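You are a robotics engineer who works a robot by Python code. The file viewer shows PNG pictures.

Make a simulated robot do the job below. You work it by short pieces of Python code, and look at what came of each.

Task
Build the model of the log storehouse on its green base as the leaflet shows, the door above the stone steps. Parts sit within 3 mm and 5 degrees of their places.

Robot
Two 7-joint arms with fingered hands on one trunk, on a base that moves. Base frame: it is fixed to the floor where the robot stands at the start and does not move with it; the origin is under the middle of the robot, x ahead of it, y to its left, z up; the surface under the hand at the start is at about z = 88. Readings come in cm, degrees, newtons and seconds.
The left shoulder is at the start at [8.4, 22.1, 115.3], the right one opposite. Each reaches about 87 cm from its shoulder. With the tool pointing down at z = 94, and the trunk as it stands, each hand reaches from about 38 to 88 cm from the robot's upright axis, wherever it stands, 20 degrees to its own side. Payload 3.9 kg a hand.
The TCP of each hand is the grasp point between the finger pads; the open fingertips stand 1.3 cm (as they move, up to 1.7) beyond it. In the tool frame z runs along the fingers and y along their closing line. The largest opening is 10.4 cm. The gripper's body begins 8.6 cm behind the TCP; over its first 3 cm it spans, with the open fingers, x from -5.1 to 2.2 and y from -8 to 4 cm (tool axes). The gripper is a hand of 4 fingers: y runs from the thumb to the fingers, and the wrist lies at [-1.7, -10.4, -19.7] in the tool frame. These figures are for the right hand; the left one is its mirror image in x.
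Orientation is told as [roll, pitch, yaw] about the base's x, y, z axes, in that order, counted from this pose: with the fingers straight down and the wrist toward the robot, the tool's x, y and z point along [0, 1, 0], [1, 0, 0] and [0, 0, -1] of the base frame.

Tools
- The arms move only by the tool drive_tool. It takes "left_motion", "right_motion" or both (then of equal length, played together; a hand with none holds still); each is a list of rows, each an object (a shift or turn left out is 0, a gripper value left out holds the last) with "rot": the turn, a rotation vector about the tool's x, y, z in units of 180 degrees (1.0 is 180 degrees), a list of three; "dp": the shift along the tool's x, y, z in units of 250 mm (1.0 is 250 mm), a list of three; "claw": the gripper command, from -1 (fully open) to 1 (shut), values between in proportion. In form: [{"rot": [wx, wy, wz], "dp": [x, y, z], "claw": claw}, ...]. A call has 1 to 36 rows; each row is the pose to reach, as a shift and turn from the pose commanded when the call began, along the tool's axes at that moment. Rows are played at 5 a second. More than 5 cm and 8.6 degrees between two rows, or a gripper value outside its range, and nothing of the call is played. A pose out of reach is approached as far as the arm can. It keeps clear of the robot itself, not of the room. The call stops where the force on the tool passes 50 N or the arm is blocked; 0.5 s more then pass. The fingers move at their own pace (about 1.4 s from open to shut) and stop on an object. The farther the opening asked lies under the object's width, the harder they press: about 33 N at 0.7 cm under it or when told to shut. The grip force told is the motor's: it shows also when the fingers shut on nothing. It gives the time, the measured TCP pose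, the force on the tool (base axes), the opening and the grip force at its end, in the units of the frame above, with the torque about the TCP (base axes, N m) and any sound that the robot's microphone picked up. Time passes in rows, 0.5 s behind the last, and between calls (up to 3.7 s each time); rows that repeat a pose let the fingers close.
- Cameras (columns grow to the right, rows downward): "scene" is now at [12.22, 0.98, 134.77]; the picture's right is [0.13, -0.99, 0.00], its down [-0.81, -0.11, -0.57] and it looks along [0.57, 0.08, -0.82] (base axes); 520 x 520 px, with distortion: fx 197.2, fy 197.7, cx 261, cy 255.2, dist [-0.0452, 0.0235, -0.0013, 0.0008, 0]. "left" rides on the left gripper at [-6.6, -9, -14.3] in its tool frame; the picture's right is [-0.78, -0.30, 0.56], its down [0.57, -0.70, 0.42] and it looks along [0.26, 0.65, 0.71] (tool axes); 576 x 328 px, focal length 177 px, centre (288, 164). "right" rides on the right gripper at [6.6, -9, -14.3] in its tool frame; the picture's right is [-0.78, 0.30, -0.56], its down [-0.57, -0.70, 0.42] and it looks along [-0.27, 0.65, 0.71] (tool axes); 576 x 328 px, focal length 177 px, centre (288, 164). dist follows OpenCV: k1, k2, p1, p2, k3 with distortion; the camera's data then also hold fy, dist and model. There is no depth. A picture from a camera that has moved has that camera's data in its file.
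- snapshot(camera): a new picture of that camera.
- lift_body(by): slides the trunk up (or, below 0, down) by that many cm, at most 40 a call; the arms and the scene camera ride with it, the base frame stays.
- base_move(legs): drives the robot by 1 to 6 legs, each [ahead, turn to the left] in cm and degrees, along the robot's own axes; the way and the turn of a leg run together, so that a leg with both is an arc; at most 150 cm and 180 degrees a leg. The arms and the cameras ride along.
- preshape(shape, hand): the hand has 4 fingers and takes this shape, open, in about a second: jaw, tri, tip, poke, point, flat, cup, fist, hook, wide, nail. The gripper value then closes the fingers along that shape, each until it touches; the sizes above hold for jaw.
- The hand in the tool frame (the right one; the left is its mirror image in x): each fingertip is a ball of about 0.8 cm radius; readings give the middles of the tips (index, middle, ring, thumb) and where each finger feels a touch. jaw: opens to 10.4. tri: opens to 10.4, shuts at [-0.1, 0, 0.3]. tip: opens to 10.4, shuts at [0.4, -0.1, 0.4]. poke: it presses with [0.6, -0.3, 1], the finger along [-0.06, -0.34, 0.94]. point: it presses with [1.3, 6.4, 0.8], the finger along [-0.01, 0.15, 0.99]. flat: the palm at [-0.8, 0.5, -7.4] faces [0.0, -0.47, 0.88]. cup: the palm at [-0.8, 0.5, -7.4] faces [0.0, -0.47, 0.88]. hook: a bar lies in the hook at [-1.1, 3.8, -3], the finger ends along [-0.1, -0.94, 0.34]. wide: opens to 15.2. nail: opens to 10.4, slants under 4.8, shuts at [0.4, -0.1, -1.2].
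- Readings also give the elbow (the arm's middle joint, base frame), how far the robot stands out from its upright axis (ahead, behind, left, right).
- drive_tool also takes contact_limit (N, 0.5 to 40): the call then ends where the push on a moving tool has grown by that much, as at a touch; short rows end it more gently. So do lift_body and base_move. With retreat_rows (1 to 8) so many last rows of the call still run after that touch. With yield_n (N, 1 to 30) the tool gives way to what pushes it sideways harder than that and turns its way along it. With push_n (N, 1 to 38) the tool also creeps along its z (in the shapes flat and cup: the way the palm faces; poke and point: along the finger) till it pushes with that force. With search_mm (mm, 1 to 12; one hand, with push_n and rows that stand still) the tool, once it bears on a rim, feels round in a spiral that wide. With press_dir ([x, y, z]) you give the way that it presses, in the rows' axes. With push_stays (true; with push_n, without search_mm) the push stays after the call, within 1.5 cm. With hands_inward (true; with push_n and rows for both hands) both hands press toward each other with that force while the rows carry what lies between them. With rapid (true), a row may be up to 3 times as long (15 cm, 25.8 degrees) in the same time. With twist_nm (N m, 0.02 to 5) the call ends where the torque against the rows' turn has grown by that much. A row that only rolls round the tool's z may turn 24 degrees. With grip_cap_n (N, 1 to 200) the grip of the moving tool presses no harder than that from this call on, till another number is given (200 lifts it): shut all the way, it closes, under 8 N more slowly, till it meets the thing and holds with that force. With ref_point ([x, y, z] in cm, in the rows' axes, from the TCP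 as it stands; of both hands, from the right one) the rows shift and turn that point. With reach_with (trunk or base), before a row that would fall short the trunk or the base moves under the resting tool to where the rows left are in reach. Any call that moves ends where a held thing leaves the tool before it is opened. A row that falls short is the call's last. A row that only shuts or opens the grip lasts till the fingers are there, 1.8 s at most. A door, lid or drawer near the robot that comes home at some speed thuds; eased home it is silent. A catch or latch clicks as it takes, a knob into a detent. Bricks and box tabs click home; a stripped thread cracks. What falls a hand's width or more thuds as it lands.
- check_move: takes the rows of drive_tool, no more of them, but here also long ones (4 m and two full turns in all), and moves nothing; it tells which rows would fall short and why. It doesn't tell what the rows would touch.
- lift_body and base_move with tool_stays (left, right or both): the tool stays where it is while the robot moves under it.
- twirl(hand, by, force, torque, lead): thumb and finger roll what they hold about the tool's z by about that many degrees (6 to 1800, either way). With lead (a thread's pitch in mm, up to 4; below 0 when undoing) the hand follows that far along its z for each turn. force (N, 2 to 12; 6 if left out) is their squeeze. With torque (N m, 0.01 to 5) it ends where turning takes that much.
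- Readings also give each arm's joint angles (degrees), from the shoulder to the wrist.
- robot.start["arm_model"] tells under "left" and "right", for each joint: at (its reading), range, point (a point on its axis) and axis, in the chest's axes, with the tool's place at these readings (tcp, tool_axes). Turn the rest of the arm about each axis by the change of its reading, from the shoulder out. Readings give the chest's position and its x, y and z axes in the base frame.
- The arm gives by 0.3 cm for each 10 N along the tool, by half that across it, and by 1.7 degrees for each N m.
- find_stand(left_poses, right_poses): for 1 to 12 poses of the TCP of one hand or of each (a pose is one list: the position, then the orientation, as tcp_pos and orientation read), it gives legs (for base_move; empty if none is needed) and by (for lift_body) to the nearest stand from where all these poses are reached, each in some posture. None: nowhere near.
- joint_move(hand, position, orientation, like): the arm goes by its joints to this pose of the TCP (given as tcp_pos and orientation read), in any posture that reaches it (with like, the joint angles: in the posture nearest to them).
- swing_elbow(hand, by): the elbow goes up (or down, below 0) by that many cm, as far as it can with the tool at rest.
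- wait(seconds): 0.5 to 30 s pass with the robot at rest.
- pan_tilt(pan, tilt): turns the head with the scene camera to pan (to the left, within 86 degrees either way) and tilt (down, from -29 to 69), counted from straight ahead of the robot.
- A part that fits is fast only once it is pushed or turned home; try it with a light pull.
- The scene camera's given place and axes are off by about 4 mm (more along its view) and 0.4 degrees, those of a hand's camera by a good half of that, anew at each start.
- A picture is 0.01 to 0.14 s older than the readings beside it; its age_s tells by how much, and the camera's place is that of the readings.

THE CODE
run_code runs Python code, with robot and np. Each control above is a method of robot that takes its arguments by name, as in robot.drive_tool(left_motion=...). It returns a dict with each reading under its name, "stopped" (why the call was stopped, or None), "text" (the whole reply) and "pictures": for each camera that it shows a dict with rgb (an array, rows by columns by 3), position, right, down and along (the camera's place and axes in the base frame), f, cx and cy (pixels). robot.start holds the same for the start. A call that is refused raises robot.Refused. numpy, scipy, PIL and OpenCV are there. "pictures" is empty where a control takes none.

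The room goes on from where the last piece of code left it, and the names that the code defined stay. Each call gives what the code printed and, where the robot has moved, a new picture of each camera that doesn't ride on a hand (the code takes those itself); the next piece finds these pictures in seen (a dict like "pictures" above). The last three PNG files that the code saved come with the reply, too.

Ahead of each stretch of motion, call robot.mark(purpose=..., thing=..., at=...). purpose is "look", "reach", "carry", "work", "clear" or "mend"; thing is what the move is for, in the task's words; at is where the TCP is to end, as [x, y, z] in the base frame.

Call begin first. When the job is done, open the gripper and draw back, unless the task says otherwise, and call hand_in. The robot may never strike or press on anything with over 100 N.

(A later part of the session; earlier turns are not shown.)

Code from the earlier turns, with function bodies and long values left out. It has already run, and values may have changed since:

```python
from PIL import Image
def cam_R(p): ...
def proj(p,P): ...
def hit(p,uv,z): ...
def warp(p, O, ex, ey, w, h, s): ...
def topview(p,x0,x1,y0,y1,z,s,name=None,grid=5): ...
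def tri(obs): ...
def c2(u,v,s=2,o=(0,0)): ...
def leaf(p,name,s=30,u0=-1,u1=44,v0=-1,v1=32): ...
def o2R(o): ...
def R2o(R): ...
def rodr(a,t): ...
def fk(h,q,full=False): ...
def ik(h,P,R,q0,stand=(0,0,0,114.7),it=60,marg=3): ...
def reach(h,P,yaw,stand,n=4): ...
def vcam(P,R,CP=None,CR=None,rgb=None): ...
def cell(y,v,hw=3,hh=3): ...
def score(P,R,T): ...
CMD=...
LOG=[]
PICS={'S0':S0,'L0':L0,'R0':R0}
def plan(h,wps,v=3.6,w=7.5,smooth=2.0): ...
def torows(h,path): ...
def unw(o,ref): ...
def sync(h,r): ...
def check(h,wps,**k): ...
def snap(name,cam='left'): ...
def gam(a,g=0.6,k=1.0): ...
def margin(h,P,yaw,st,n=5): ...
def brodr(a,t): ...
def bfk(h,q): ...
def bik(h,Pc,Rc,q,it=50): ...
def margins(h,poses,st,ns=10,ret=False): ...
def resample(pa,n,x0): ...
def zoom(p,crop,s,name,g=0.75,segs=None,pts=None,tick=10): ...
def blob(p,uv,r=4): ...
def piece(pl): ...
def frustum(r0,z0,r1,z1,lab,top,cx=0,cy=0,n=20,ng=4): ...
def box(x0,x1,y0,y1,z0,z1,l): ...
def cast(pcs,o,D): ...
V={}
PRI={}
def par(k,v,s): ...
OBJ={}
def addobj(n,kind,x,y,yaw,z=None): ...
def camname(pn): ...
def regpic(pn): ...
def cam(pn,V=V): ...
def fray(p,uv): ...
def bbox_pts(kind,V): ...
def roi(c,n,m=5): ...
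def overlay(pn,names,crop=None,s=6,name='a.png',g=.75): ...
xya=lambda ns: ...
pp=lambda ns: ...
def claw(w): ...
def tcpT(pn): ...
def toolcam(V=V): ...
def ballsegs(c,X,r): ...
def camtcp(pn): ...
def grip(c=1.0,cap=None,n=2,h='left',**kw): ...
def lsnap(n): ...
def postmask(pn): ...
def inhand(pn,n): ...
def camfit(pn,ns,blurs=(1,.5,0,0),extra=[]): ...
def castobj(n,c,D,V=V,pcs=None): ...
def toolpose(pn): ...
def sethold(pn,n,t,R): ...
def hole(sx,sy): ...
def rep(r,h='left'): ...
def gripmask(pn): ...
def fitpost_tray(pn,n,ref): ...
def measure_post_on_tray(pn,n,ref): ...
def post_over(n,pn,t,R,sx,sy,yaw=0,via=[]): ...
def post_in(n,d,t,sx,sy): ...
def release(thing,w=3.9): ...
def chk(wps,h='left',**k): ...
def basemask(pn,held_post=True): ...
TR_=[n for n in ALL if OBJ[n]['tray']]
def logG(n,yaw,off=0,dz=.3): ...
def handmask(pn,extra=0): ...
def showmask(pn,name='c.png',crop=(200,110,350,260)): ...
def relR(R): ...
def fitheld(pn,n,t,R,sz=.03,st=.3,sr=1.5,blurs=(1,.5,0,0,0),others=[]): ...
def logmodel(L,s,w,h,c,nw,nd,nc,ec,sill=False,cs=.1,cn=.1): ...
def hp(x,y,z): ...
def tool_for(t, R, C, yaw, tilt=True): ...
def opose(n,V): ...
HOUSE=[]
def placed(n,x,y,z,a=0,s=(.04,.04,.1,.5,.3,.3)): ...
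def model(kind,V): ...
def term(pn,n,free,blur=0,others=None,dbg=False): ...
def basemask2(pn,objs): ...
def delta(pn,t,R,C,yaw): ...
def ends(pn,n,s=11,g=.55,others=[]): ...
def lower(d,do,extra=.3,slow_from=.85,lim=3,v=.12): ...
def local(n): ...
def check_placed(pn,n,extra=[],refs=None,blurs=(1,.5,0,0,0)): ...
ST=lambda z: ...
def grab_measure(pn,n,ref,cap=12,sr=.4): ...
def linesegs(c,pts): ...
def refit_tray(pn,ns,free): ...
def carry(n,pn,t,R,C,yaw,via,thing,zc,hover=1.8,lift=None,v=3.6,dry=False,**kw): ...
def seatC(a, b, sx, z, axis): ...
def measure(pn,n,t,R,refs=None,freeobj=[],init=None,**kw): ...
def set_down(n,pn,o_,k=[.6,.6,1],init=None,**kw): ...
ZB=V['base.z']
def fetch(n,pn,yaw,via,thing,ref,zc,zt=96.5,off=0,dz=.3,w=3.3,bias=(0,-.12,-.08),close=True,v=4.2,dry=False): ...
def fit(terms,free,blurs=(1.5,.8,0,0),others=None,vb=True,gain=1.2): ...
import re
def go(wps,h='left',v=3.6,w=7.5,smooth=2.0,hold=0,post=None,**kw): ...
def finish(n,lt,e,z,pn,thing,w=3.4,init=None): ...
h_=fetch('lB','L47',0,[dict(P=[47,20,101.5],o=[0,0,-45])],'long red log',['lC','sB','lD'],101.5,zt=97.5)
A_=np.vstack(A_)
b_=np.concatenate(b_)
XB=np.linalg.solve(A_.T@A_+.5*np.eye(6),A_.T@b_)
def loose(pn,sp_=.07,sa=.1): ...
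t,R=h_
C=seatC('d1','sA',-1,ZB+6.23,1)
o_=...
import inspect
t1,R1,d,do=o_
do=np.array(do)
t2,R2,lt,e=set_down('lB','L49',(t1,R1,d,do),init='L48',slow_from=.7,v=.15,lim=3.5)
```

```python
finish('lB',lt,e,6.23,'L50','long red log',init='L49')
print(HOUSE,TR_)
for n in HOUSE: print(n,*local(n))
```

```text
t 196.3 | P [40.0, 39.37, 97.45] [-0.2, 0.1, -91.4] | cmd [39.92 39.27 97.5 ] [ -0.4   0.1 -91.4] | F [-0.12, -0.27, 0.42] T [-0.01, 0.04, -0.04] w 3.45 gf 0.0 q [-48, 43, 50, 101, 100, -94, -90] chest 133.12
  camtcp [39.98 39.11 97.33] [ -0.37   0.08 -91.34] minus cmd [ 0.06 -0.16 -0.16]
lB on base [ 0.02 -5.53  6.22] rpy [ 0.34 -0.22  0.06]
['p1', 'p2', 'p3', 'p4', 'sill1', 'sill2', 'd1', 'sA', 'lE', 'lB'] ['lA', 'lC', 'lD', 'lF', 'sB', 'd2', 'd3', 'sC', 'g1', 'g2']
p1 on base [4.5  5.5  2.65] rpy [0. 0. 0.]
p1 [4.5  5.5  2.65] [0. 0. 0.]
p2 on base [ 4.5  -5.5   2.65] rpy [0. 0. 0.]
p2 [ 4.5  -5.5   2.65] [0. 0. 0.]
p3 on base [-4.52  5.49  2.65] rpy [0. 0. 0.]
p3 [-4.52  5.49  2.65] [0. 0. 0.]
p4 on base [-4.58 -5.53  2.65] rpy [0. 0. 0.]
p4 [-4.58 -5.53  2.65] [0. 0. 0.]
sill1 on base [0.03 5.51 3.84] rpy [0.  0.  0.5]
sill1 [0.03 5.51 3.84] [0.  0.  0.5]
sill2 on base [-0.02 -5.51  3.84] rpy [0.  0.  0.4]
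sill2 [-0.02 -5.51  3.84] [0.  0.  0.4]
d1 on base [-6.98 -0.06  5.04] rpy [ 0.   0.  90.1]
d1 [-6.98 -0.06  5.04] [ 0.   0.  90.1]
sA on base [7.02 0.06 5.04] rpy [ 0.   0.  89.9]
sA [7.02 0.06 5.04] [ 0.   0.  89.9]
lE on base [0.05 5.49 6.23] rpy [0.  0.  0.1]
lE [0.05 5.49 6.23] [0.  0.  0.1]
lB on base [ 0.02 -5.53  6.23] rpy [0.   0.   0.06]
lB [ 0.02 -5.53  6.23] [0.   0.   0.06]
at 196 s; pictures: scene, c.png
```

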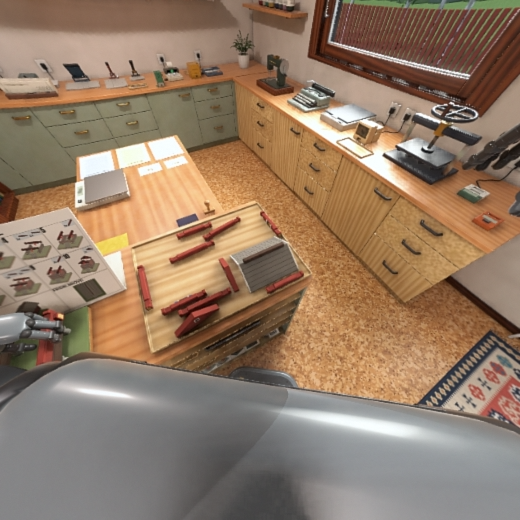

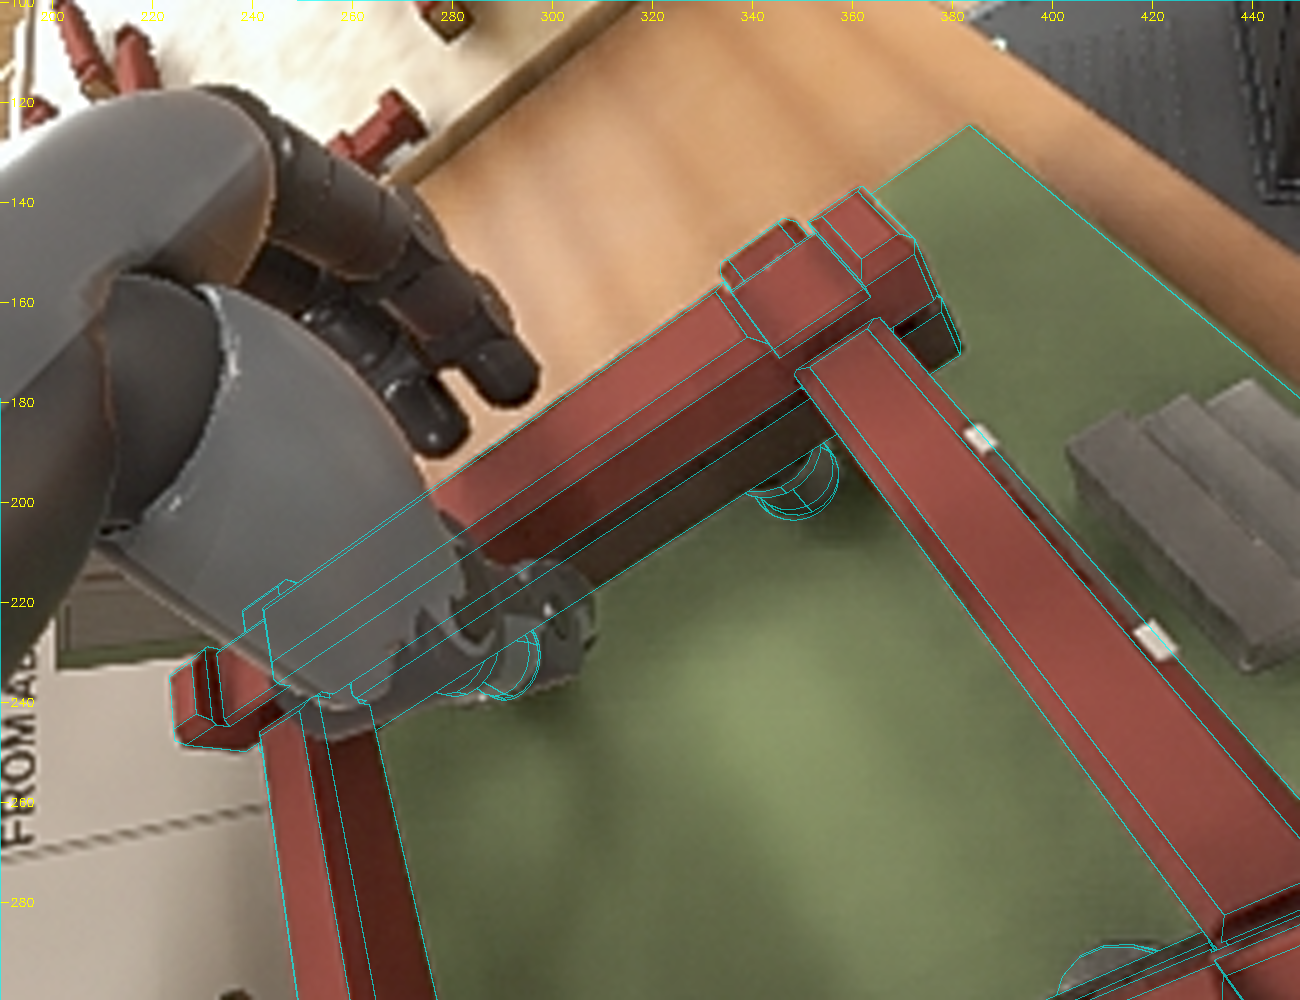

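```python
for n in TR_: print(n,OBJ[n]['kind'],opose(n,V)[1].round(2),round(V[n+'.a'],1))
print(list(PICS.keys()))
h_=fetch('d2','L51',-90,[dict(P=[46,20,102])],'front log with the yellow lock',['lD','sB'],102,zt=97.5,dz=.58,dry=True)
```

```text
lA long [49.62 15.73 89.82] -0.4
lC long [56.24 -3.85 89.82] -87.0
lD long [ 61.94 -18.79  89.82] -79.0
lF long [34.06 -1.51 89.82] 90.4
sB short [66.47 -7.92 89.82] 89.9
d2 short [ 54.77 -38.26  89.82] 0.5
d3 short [37.31  4.8  89.82] 90.9
sC short [ 27.68 -28.36  89.82] 89.5
g1 gable [29.62  3.25 88.65] 99.6
g2 gable [ 40.42 -12.22  88.65] -0.3
['S0', 'L0', 'R0', 'K4', 'L1', 'R1', 'S1', 'L2', 'S2', 'R2', 'L3', 'S3', 'R3', 'L4', 'L5', 'L6', 'L7', 'L8', 'L9', 'L10', 'L11', 'L12', 'L13', 'L14', 'L15', 'L16', 'L17', 'L18', 'L19', 'L20', 'L21', 'L22', 'L23', 'L24', 'L25', 'L26', 'L27', 'L28', 'L29', 'L30', 'L31', 'L32', 'L33', 'L34', 'L35', 'L36', 'L37', 'L38', 'L39', 'L40', 'L41', 'L42', 'L43', 'L44', 'L45', 'L46', 'L47', 'L48', 'L49', 'L50']
OK [ 54.65 -38.34  90.67] -90.72163823646876
at 196 s; pictures: scene
```

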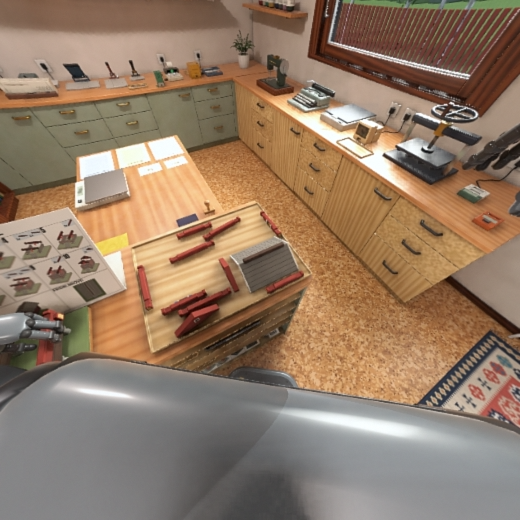

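```python
def approach(n,pn,yaw,via,thing,zc,zh=94.,zt=97.5,off=0,dz=.3,w=3.3,bias=(0,-.12,-.08),v=4.2,dry=False):
    G,a=logG(n,yaw,off,dz);a-=1.2;G=G+bias;P0=CMD['left']['P'].copy()
    wps=[dict(P=[P0[0],P0[1],zc],v=3)]+via+[dict(P=[G[0],G[1],zt],o=[0,0,a],c=claw(w)),dict(P=[G[0],G[1],zh],v=2.5)]
    s=chk(wps+[dict(P=G)]);print(s,G,a)
    if s!='OK' or dry:return None
    robot.mark(purpose='reach',thing=thing,at=G.tolist())
    r=go(wps,hold=1,v=v);print('elbow',r['left_elbow'],'tips',r['left_fingertips'])
    lsnap(pn);regpic(pn);overlay(pn,TR_,(0,0,576,328),2,'b.png');return G,a
G,a=approach('d2','L51',-90,[dict(P=[46,20,102]),dict(P=[53,-20,100])],'front log with the yellow lock',102,dz=.58)
overlay('L51',['d2'],name='a.png')
```

```text
OK [ 54.65 -38.34  90.67] -90.72163823646876
t 201.5 | P [54.75, -38.27, 93.95] [0.2, 0.1, -90.9] | cmd [ 54.65 -38.34  94.  ] [  0.    0.  -90.7] | F [-0.2, 0.1, -0.3] T [0.01, 0.0, 0.03] w 3.57 gf 0.1 q [59, 13, -37, 40, 65, -54, -36] chest 132.92
elbow [33.92, -1.45, 120.58] tips [[-0.89, 2.37, 0.25], [1.1, 2.53, 0.34], [2.97, -0.7, -5.39], [-0.06, -2.57, 0.26]]
  camtcp [ 54.81 -38.47  93.85] [  0.04   0.01 -90.86] minus cmd [ 0.16 -0.13 -0.15]
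at 202 s; pictures: scene, b.png, a.png
```

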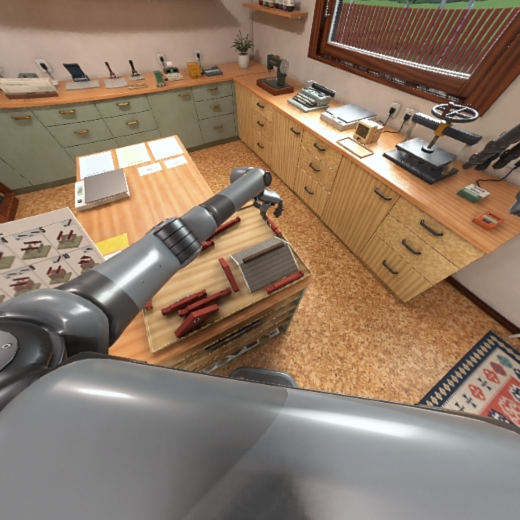

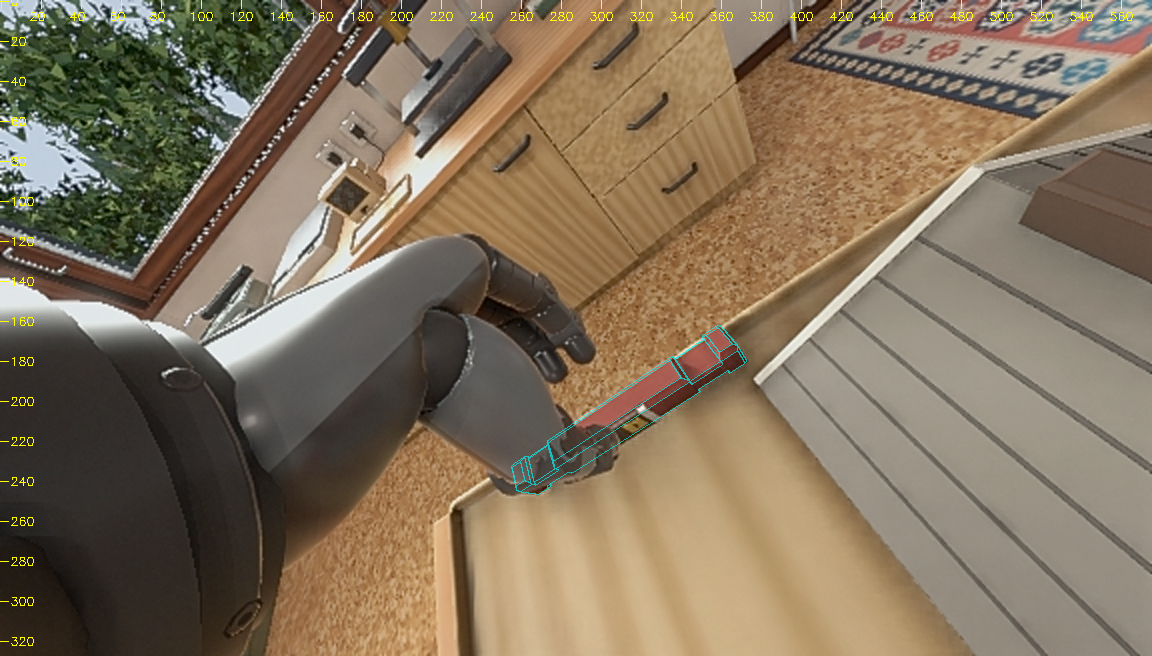

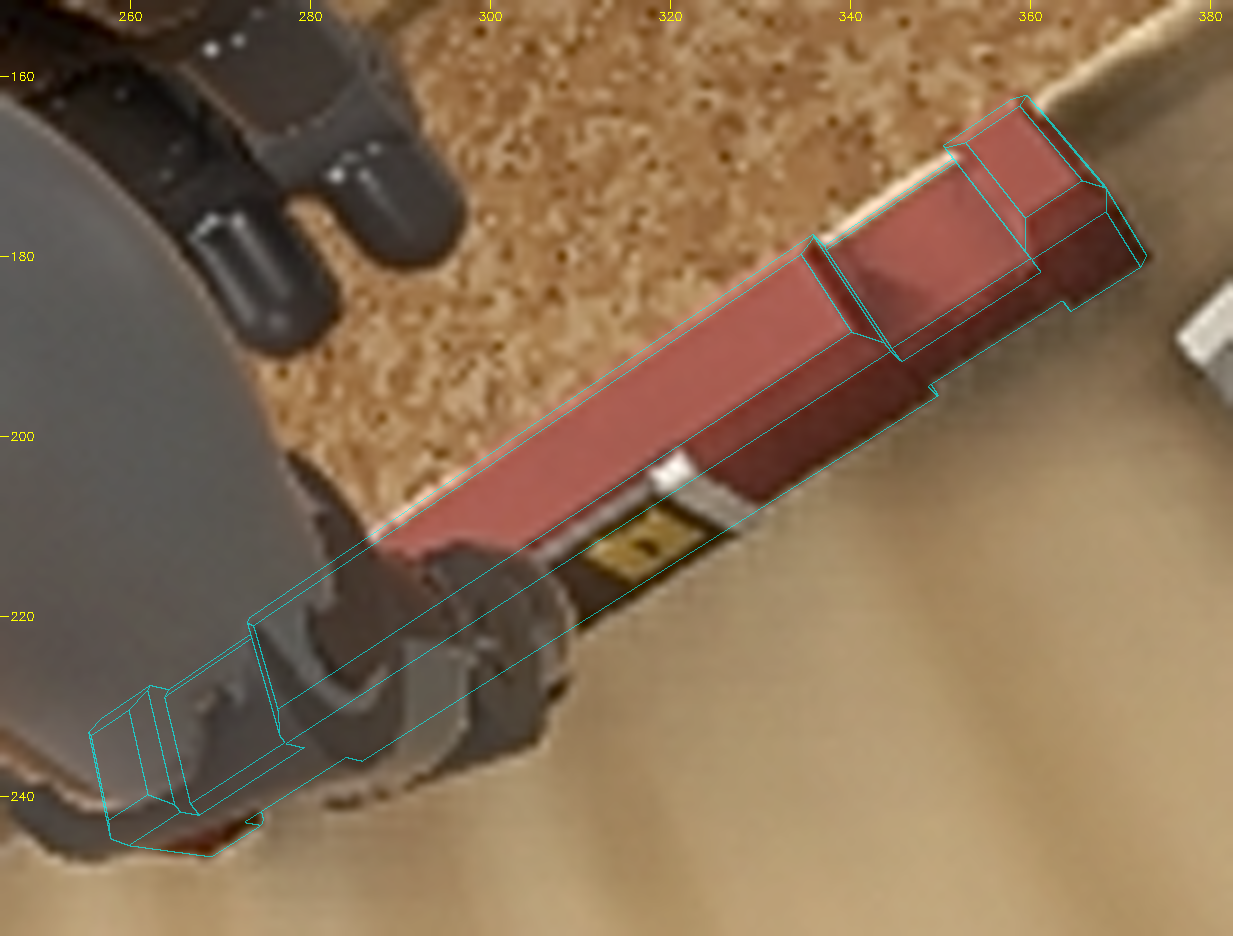

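```python
import os
print(sorted(os.listdir('.')))
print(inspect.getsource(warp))
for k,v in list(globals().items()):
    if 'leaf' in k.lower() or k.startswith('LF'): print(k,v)
for pn in PICS:
    if pn[0]=='L':
        c=cam(pn);uv=proj(c,np.array([[58,43,101.]]));print(pn,c['position'].round(0),uv.round(0),round(float(np.linalg.norm(c['position']-[58,43,101]))))
```

```text
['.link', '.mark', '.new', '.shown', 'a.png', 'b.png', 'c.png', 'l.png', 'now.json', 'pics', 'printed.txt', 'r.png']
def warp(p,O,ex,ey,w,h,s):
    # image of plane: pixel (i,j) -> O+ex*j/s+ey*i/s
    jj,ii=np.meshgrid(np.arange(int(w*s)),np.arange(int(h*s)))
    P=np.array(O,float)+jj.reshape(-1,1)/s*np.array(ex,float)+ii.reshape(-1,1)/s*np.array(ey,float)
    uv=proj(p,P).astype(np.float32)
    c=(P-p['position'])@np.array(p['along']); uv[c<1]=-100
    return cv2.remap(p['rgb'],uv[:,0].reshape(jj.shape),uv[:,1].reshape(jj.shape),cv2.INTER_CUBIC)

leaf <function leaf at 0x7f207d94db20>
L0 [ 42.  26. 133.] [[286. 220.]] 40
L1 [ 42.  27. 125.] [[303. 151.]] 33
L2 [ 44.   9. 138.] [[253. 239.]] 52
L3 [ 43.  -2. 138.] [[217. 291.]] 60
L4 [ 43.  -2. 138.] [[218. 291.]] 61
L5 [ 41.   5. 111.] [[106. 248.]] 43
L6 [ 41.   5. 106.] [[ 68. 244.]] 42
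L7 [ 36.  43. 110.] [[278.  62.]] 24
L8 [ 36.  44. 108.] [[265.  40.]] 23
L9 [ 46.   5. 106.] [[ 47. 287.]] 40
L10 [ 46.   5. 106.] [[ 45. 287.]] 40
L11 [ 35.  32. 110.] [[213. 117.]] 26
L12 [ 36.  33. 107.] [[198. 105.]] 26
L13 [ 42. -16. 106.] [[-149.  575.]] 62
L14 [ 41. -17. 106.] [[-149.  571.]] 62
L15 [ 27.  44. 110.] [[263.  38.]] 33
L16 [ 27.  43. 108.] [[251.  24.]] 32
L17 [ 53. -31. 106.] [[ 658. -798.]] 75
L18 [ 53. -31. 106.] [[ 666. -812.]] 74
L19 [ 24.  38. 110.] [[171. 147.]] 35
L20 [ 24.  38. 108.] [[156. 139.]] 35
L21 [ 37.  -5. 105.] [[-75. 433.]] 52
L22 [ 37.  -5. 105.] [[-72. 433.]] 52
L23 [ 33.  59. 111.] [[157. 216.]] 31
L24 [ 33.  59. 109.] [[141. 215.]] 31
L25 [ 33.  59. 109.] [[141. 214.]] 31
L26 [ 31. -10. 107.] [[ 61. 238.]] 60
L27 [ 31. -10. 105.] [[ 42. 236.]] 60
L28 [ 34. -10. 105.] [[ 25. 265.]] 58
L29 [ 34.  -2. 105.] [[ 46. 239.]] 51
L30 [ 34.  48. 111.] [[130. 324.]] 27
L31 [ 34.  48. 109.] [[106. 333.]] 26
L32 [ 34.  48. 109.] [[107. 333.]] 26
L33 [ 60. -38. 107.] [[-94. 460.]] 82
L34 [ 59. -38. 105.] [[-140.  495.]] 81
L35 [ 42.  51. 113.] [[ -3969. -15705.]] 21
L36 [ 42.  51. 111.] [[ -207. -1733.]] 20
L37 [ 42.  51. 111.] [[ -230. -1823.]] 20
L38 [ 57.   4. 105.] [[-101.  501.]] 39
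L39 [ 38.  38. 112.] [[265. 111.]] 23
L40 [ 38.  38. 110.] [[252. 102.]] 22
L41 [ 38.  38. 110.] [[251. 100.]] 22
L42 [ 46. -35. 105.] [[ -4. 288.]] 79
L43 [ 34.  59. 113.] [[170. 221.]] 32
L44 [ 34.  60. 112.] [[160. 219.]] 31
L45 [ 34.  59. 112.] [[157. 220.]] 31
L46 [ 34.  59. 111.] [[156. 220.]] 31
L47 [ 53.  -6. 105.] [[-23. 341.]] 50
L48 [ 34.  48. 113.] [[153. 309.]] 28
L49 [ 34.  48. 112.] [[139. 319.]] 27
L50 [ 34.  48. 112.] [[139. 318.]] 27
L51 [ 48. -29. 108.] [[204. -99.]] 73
at 202 s; pictures: none, as the robot has not moved
```

```python
zoom(cam('L7'),(180,0,400,150),6,'a.png');zoom(cam('L39'),(170,20,390,190),6,'b.png');zoom(cam('L1'),(180,60,440,260),5,'c.png')
```

```text
at 202 s; pictures: a.png, b.png, c.png
```

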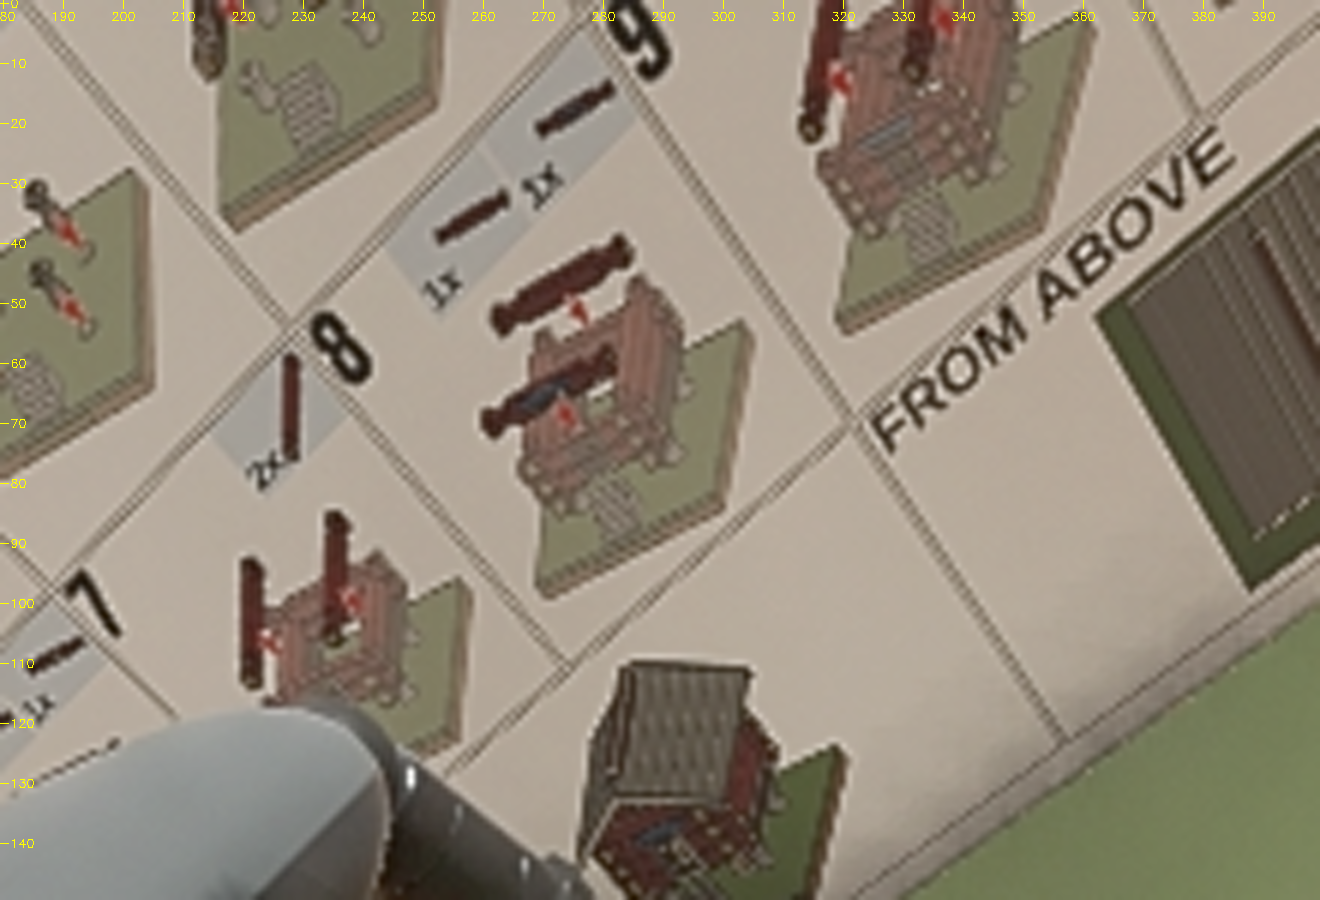

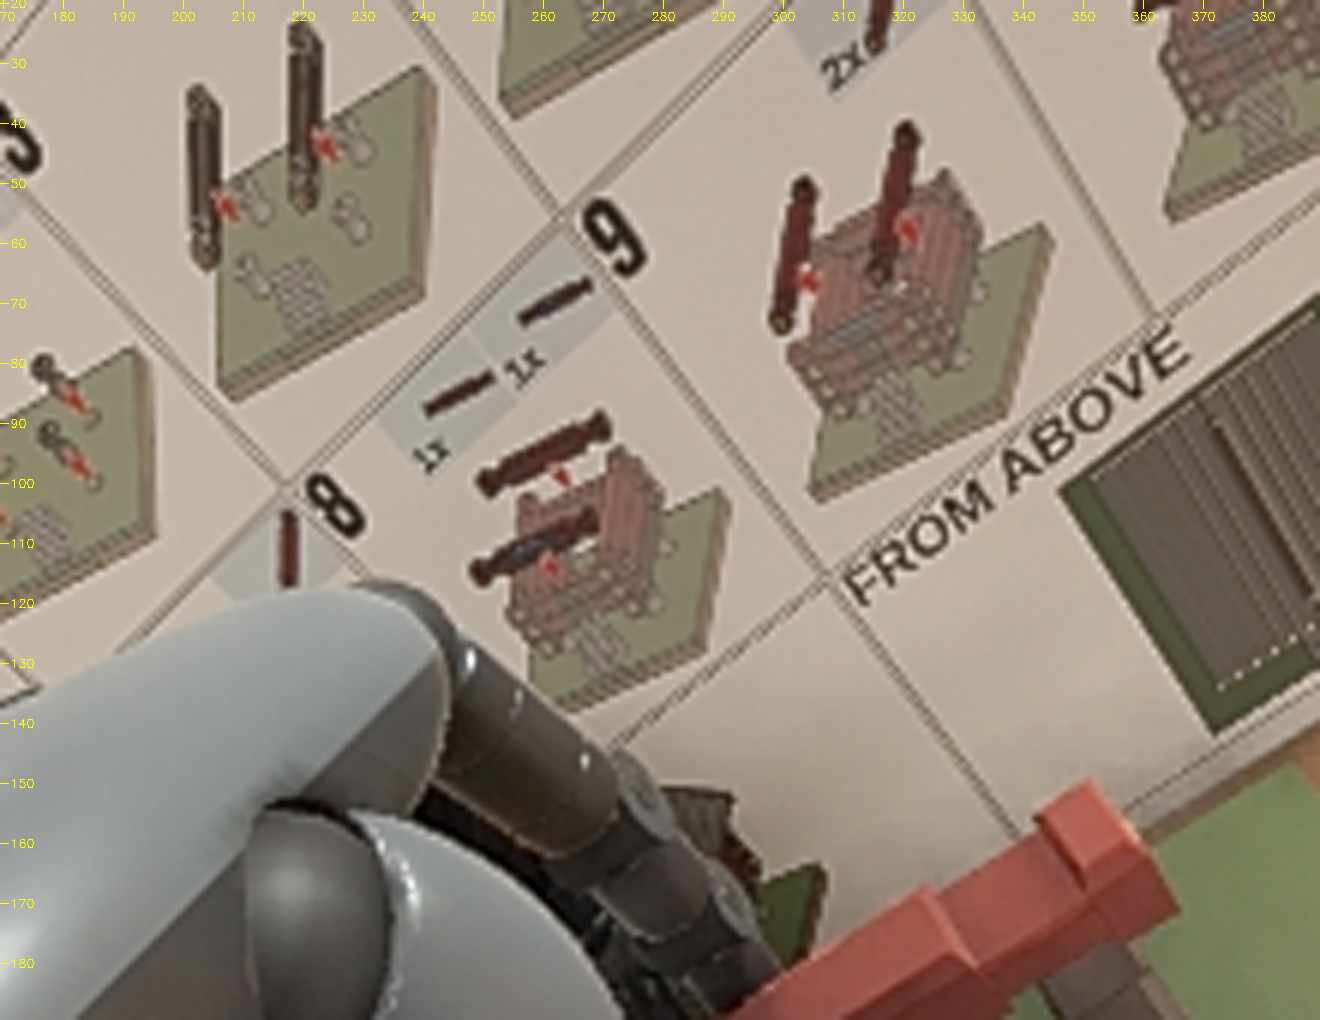

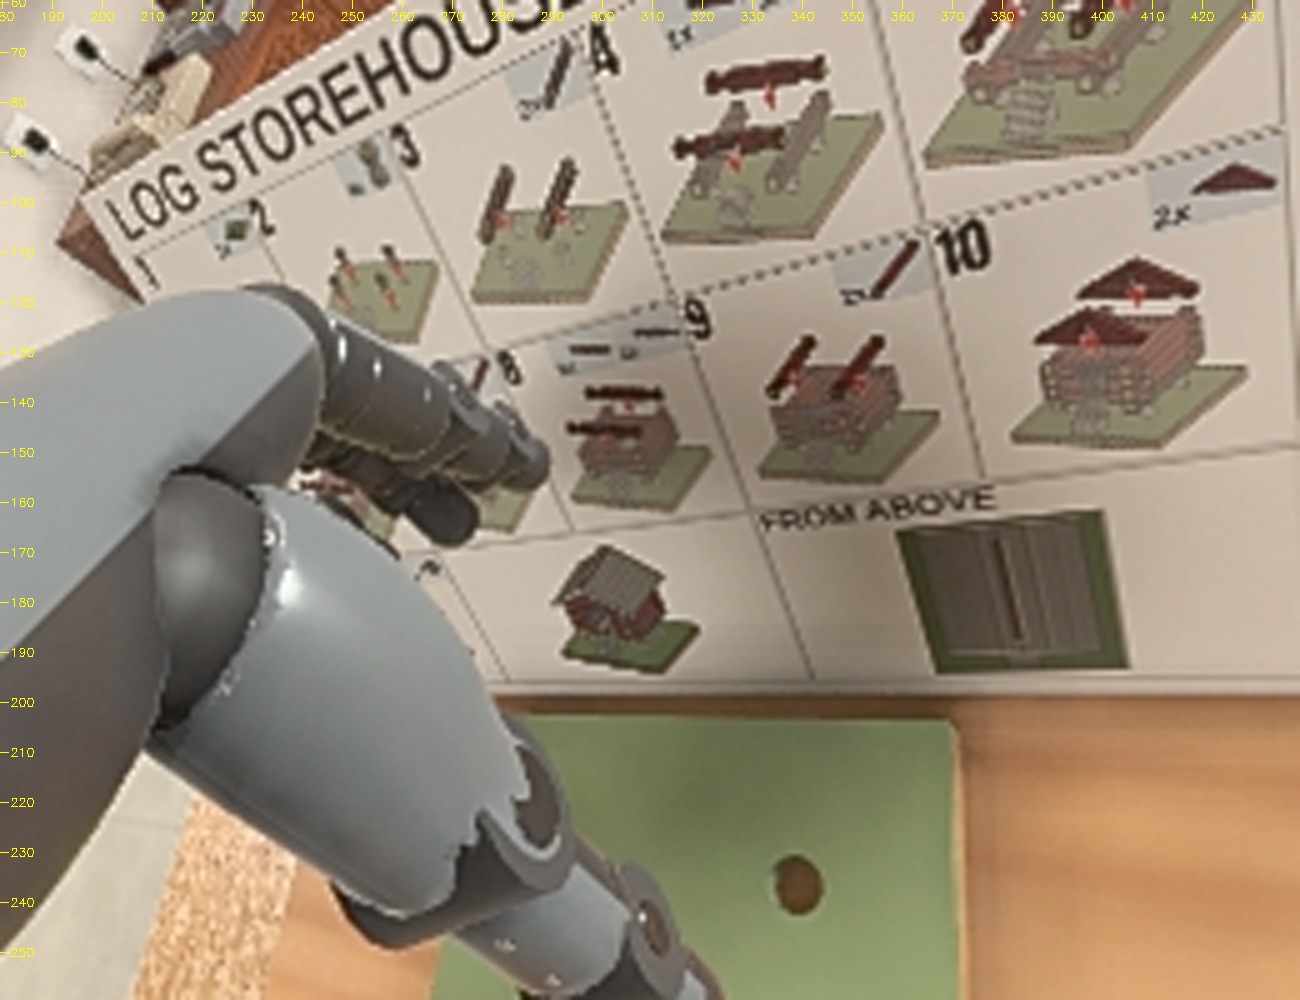

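```python
def descend(n,pn,yaw,ref,off=0,dz=.3,lim=None,dry=False,fix=(0,0,0),free=None):
    handmask(pn);fit([(pn,m) for m in ref+[n]],(pp([pn]) if ref else [])+xya([n]+(free or [])),blurs=(1,.5,0,0),vb=False,gain=1.4,others=TR_)
    print(n,opose(n,V)[1],round(V[n+'.a'],2));t,R,Pt,Rt=inhand(pn,n)
    G,a=logG(n,yaw,off,dz);d=G-Pt+fix;da=a-1.2-R2o(Rt)[2];da=(da+180)%360-180;print('shift',d,'turn',round(da,2))
    if dry:return
    P=CMD['left']['P']+d;o=CMD['left']['o']+[0,0,da]
    r=go([dict(P=P+[0,0,1.6],o=o,v=1.6),dict(P=P,v=1.2)],smooth=1,hold=1,post=[1,1],grip_cap_n=12);print('tips',r['left_fingertips'])
descend('d2','L51',-90,[],dz=.58,dry=True)
```

```text
d2 [ 54.76 -38.28  89.82] 0.56
shift [-0.18  0.23 -3.1 ] turn 0.21
at 202 s; pictures: none, as the robot has not moved
```

```python
descend('d2','L51',-90,[],dz=.58)
def grab_measure(pn,n,ref,cap=12,sr=.4):
    p=lsnap(pn);regpic(pn)
    if ref:fit([(pn,m) for m in ref],pp([pn]),blurs=(1,.5,0),vb=False,gain=1.4,others=TR_)
    t,R,Pt,Rt=inhand(pn,n);tips=np.array(p['read']['left_fingertips']);t[1]=((tips[0,1]+tips[1,1])/2+tips[3,1])/2+.03
    t,R=fitheld(pn,n,t,R,sz=.01,st=.1,sr=sr,blurs=(1.5,1,.5,0,0,0),others=[m for m in TR_ if m!=n]);TR_.remove(n);OBJ[n]['off']=True
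    overlay(pn,[n],name='a.png');return t,R
h_=grab_measure('L52','d2',[])
```

```text
d2 [ 54.75 -38.28  89.82] 0.55
shift [-0.18  0.23 -3.1 ] turn 0.21
t 204.3 | P [54.4, -38.01, 90.88] [0.1, -0.1, -90.4] | cmd [ 54.47 -38.1   90.9 ] [  0.    0.  -90.5] | F [0.17, 0.09, 0.12] T [0.01, 0.02, 0.03] w 1.29 gf 12.1 q [60, 9, -37, 31, 68, -50, -41] chest 132.92
    left_touch [[-0.79, 0.84, 0.34], [1.17, 0.71, 0.41], None, [0.01, -1.13, 0.41]]
tips [[-0.82, 1.42, 0.34], [1.08, 1.33, 0.4], [3.02, -0.75, -5.65], [0.05, -1.71, 0.23]]
  camtcp [ 54.56 -38.15  90.94] [ -0.03  -0.05 -90.27] minus cmd [ 0.09 -0.05  0.04]
L52 in hand [ 0.1  -0.25  1.12] yaw/tilt/roll [-2.36 -0.03  0.03] tool [ 54.56 -38.15  90.94] [ -0.03  -0.05 -90.27]
at 204 s; pictures: scene, a.png
```

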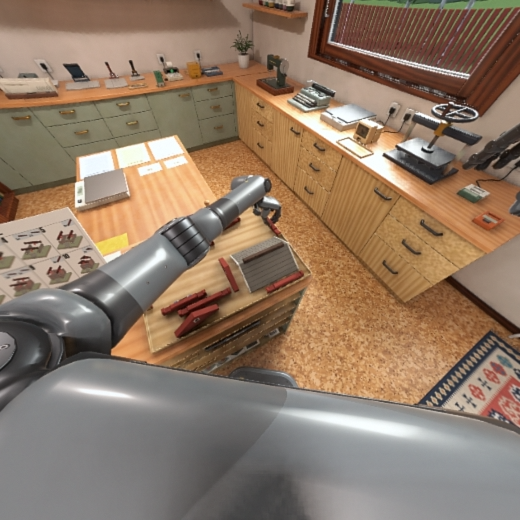

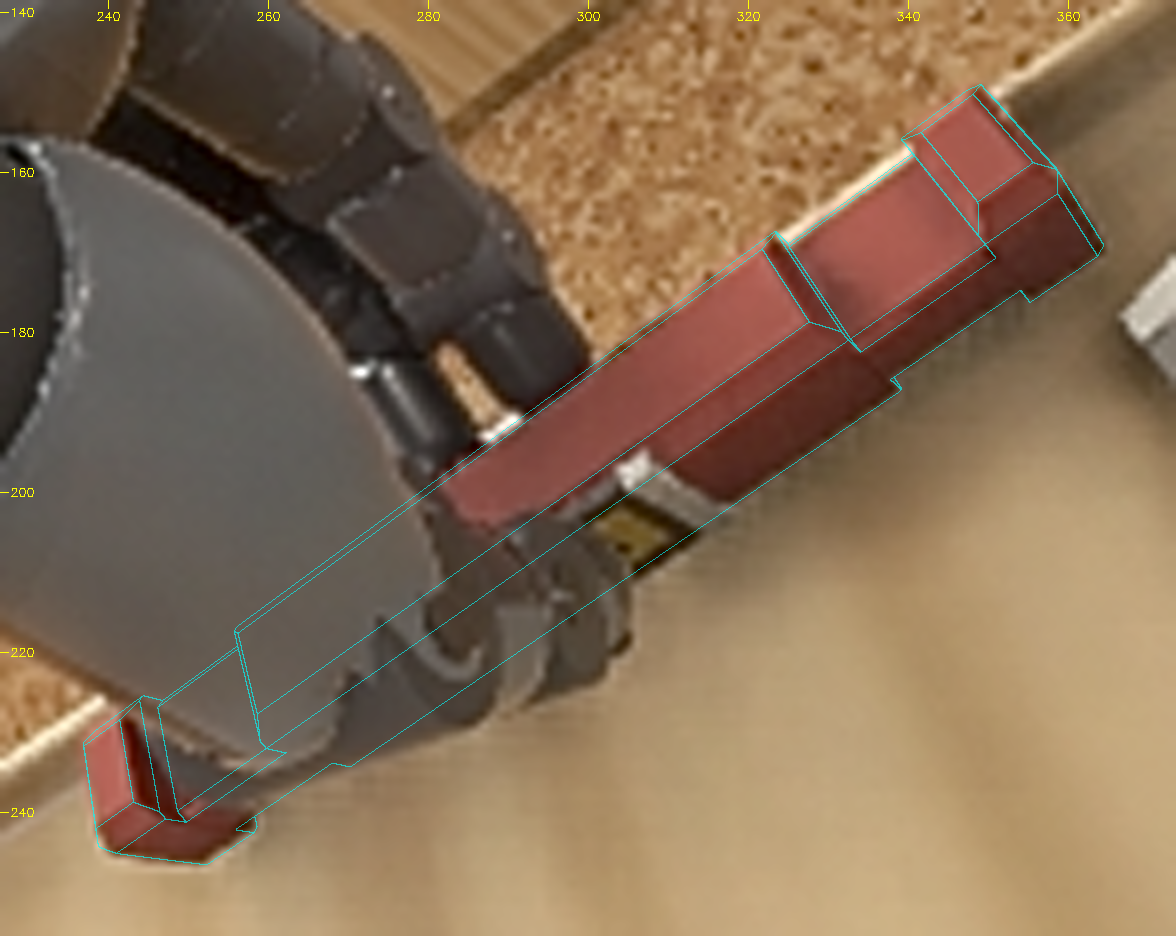

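```python
for h,P,o,r in LOG:
    if h=='left' and r['left_finger_force']>5:
        print(round(r['time'],1),P.round(1),r['left_grip_width'],[x for x in r.get('left_touch') or [] if x])
print(PICS['L52']['read']['left_grip_width'],PICS['L52']['read']['left_touch'],PICS['L52']['read']['left_fingertips'])
```

```text
27.1 [44.6 50.1 96. ] 1.4 [[-0.64, 1.02, 0.46], [0.8, 1.12, 0.36], [0.06, -1.13, 0.36]]
30.5 [44.7 50.3 92.9] 1.42 [[-0.61, 0.95, 0.42], [0.83, 0.97, 0.44], [-0.01, -1.01, 0.25]]
38.2 [54.8 11.7 92.1] 1.51 [[-0.42, 1.11, 0.43], [0.81, 1.18, 0.34], [0.25, -1.14, 0.26]]
41.7 [44.6 39.1 95.5] 1.65 [[-0.39, 0.91, 0.36], [0.86, 1.04, 0.44], [0.18, -1.13, 0.25]]
45.3 [44.6 39.2 93.1] 1.6 [[-0.36, 1.01, 0.38], [0.86, 1.15, 0.39], [0.16, -1.21, 0.32]]
53.3 [ 52.  -13.6  92.2] 1.7 [[-0.49, 1.1, 0.35], [0.76, 0.98, 0.36], [0.05, -1.12, 0.32]]
58.8 [35.7 50.1 95.8] 1.53 [[-0.51, 0.98, 0.42], [0.87, 0.99, 0.34], [0.04, -1.11, 0.23]]
62.3 [35.8 50.  93.3] 1.53 [[-0.48, 1.05, 0.4], [0.86, 1.05, 0.29], [0.11, -1.2, 0.31]]
72.0 [ 63.5 -32.9  92.2] 1.64 [[-0.63, 1.23, 0.35], [0.93, 1.23, 0.4], [0.09, -1.0, 0.29]]
78.1 [35.5 39.2 95.8] 1.65 [[-0.54, 1.13, 0.35], [0.97, 1.26, 0.38], [0.12, -1.02, 0.26]]
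81.7 [35.6 39.2 93.3] 1.73 [[-0.53, 1.1, 0.39], [0.95, 1.09, 0.35], [0.13, -1.02, 0.24]]
94.0 [40.1 50.  97. ] 1.01 [[-0.73, 0.67, 0.41], [1.07, 0.7, 0.38], [0.07, -1.08, 0.23]]
96.8 [40.1 50.1 95.2] 0.97 [[-0.78, 0.78, 0.42], [1.11, 0.7, 0.31], [-0.11, -1.09, 0.34]]
113.5 [43.5  3.9 90.4] 1.53 [[-0.76, 0.84, 0.31], [1.05, 0.83, 0.24], [0.0, -0.9, 0.23]]
117.8 [40.1 39.1 96.8] 1.53 [[-0.76, 0.85, 0.27], [1.03, 0.75, 0.31], [0.0, -0.97, 0.32]]
121.3 [40.  39.2 95.1] 1.54 [[-0.73, 0.78, 0.3], [1.14, 0.75, 0.25], [-0.02, -0.98, 0.15]]
140.8 [32.9 44.8 98.4] 1.11 [[-0.73, 0.73, 0.35], [1.11, 0.61, 0.41], [0.11, -1.1, 0.25]]
144.8 [33.  45.  96.6] 1.13 [[-0.8, 0.72, 0.4], [1.14, 0.48, 0.3], [-0.02, -1.17, 0.33]]
154.3 [65.9  9.6 90.4] 1.05 [[-0.78, 0.87, 0.51], [1.13, 0.81, 0.39], [0.08, -1.06, 0.27]]
158.6 [47.3 44.9 98.2] 0.88 [[-0.83, 0.75, 0.48], [1.09, 0.76, 0.4], [0.03, -0.95, 0.41]]
161.6 [47.3 44.7 96. ] 0.92 [[-0.83, 0.81, 0.53], [1.06, 0.77, 0.42], [0.13, -1.0, 0.18]]
169.8 [ 53.7 -26.8  90.4] 1.12 [[-0.78, 0.67, 0.5], [1.07, 0.77, 0.37], [0.1, -1.04, 0.25]]
175.1 [40.  50.1 99.2] 1.09 [[-0.83, 0.69, 0.36], [1.11, 0.7, 0.37], [-0.04, -1.17, 0.34]]
178.0 [40.  50.2 97.5] 1.1 [[-0.79, 0.68, 0.41], [1.12, 0.69, 0.44], [0.01, -1.1, 0.17]]
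180.0 [40.  50.2 97.5] 1.09 [[-0.77, 0.71, 0.43], [1.07, 0.68, 0.43], [-0.07, -1.12, 0.31]]
187.6 [61.4  1.1 90.4] 1.19 [[-0.79, 0.88, 0.41], [1.16, 0.93, 0.43], [0.11, -0.96, 0.33]]
191.9 [40.  39.2 98.7] 1.04 [[-0.78, 0.89, 0.44], [1.06, 0.94, 0.4], [0.01, -0.91, 0.36]]
194.8 [39.9 39.3 97.5] 0.99 [[-0.86, 0.89, 0.37], [1.1, 0.88, 0.36], [-0.05, -0.84, 0.23]]
204.3 [ 54.5 -38.1  90.9] 1.29 [[-0.79, 0.84, 0.34], [1.17, 0.71, 0.41], [0.01, -1.13, 0.41]]
1.29 [[-0.79, 0.84, 0.34], [1.17, 0.71, 0.41], None, [0.01, -1.13, 0.41]] [[-0.82, 1.42, 0.34], [1.08, 1.33, 0.4], [3.02, -0.75, -5.65], [0.05, -1.71, 0.23]]
at 204 s; pictures: none, as the robot has not moved
```

```python
t,R=h_
C=seatC('lE','lB',-1,ZB+7.43,0);print(C)
via=[dict(P=[54,-22,100.5],o=[0,0,-68]),dict(P=[50,16,103],o=[0,0,-12]),dict(P=[43,39,103],o=[0,0,0])]
o_=carry('d2','L53',t,R,C,0,via,'front log with the yellow lock',102.5,hover=1.3,lift=96,v=4.2)
```

```text
notches [33.21 50.3 ] [33.16 39.29] span 11.01 z 96.78
[33.19 44.79 97.98]
OK
t 206.6 | P [53.56, -17.56, 100.84] [0.1, -0.4, -61.3] | cmd [ 53.53 -17.54 100.79] [  0.    0.  -61.4] | F [-0.3, -0.8, 1.2] T [0.01, 0.0, 0.01] w 0.0 gf 4.6 q [19, 42, -24, 109, 40, -68, 12] chest 133.05
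   STOP: stopped in row 10 (left hand): the held thing left the tool; the commanded pose is now the measured one
elbow [31.91, 22.37, 113.01] tips [[-0.67, 0.81, 0.39], [1.13, 0.49, 0.44], [3.0, -0.73, -5.39], [0.01, -0.8, 0.25]]
  camtcp [ 53.69 -17.82 100.73] [ -0.01  -0.41 -61.26] minus cmd [ 0.16 -0.28 -0.05]
camcorr [-0.01  0.   -0.07  0.    0.    0.  ]
L53 in hand [ 0.14 -0.24  1.13] yaw/tilt/roll [-3.33  0.13 -0.62] tool [ 53.66 -17.79 100.79] [ -0.01  -0.41 -61.26]
delta [-20.25  62.42  -1.68] dori [ 0.14  0.41 57.83]
at 207 s; pictures: scene, a.png
```

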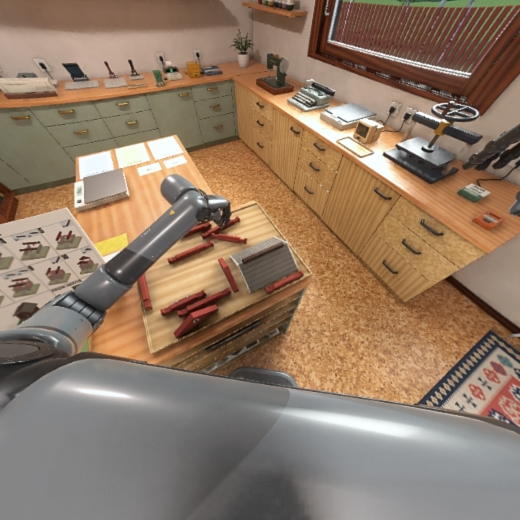

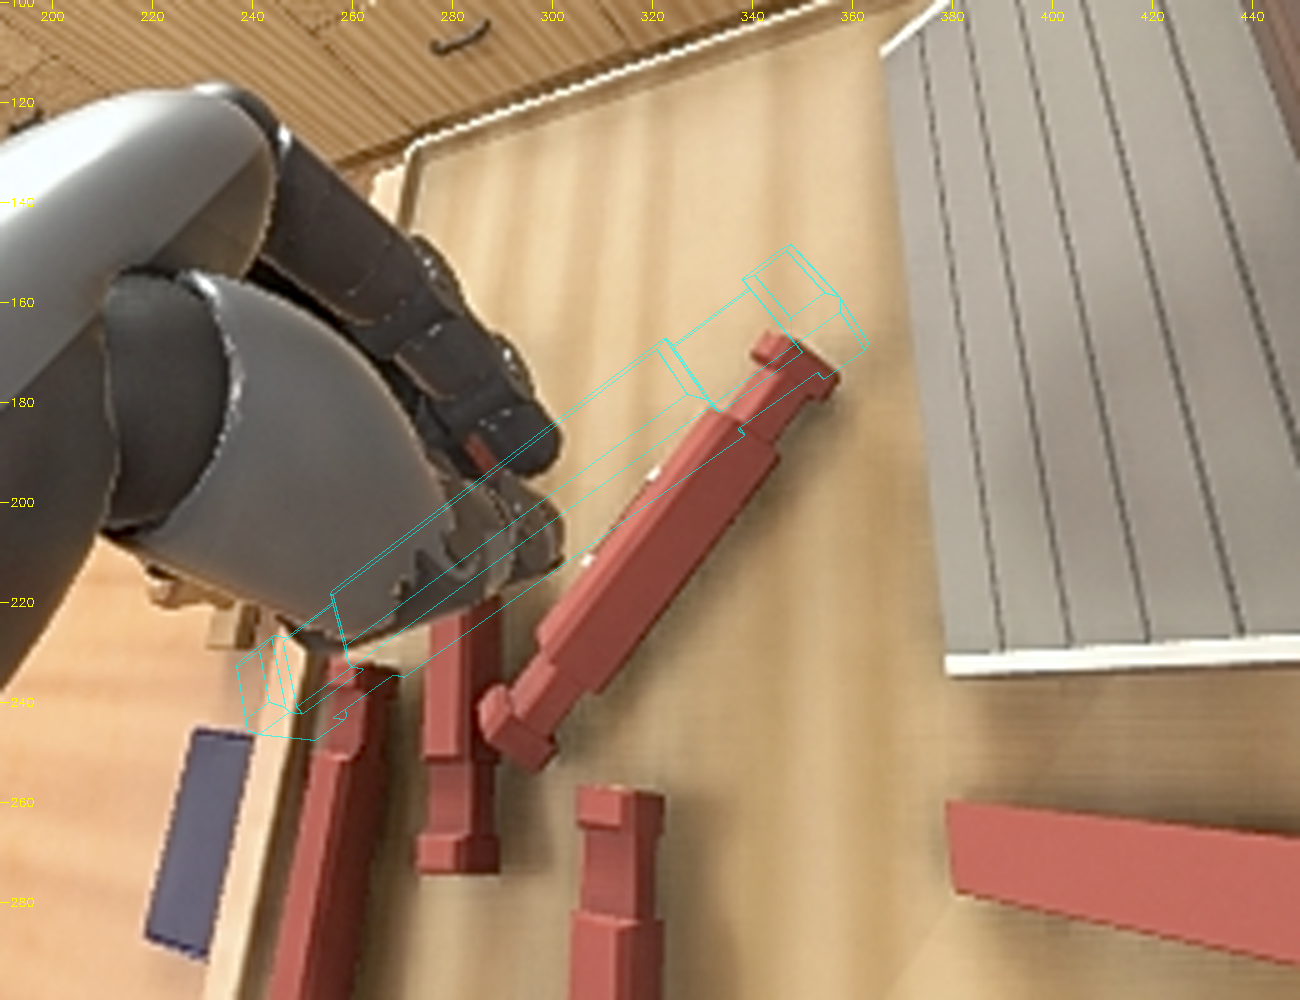

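```python
print(LOG[-1][3]['text'])
zoom(cam('L53'),(230,140,390,300),8,'a.png')
overlay('L53',TR_,(0,0,576,328),2,'b.png')
p=snap('S4','scene');zoom(p,(160,190,300,300),9,'c.png')
```

```text
time: 206.6
left_tcp_pos: [53.56, -17.56, 100.84]
left_orientation: [0.1, -0.4, -61.3]
left_wrist_force: [-0.3, -0.8, 1.2]
left_torque: [0.01, 0.0, 0.01]
left_grip_width: 0.0
left_finger_force: 4.6
left_shape: tri
left_fingertips: [[-0.67, 0.81, 0.39], [1.13, 0.49, 0.44], [3.0, -0.73, -5.39], [0.01, -0.8, 0.25]]
left_joint angles: [19.2, 42.3, -23.8, 108.9, 40.5, -67.5, 12.2]
left_elbow: [31.91, 22.37, 113.01]
right_tcp_pos: [9.98, -52.48, 132.68]
right_orientation: [0.1, 0.2, -36.0]
right_wrist_force: [0.9, 0.0, -0.2]
right_torque: [0.03, 0.04, 0.05]
right_grip_width: 10.37
right_finger_force: 0.0
right_shape: jaw
right_fingertips: [[1.2, 5.91, 0.26], [-1.07, 6.06, 0.38], [-3.51, 5.99, -0.03], [0.02, -6.01, 0.12]]
right_joint angles: [13.6, 78.1, 26.7, 134.6, 82.2, -100.5, 42.2]
right_elbow: [-26.18, -47.66, 129.13]
left joints allow a turn about the tool's z of: [190.0, -120.0]
trunk travel left (down, up): [-78.3, 15.7]
robot x, y, heading: [-6.88, 1.01, -35.8]
stands out: [65.0, 23.7, 48.0, 58.3]
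chest position: [-6.71, 0.67, 133.05]
chest axes: [[0.8087, -0.5882, -0.0028], [0.5882, 0.8087, 0.0016], [0.0013, -0.0029, 1.0]]
head pan, tilt: [7.6, 55.2]
stops so far: 1
stopped in row 10 (left hand): the held thing left the tool; the commanded pose is now the measured one
at 207 s; pictures: a.png, b.png, c.png
```

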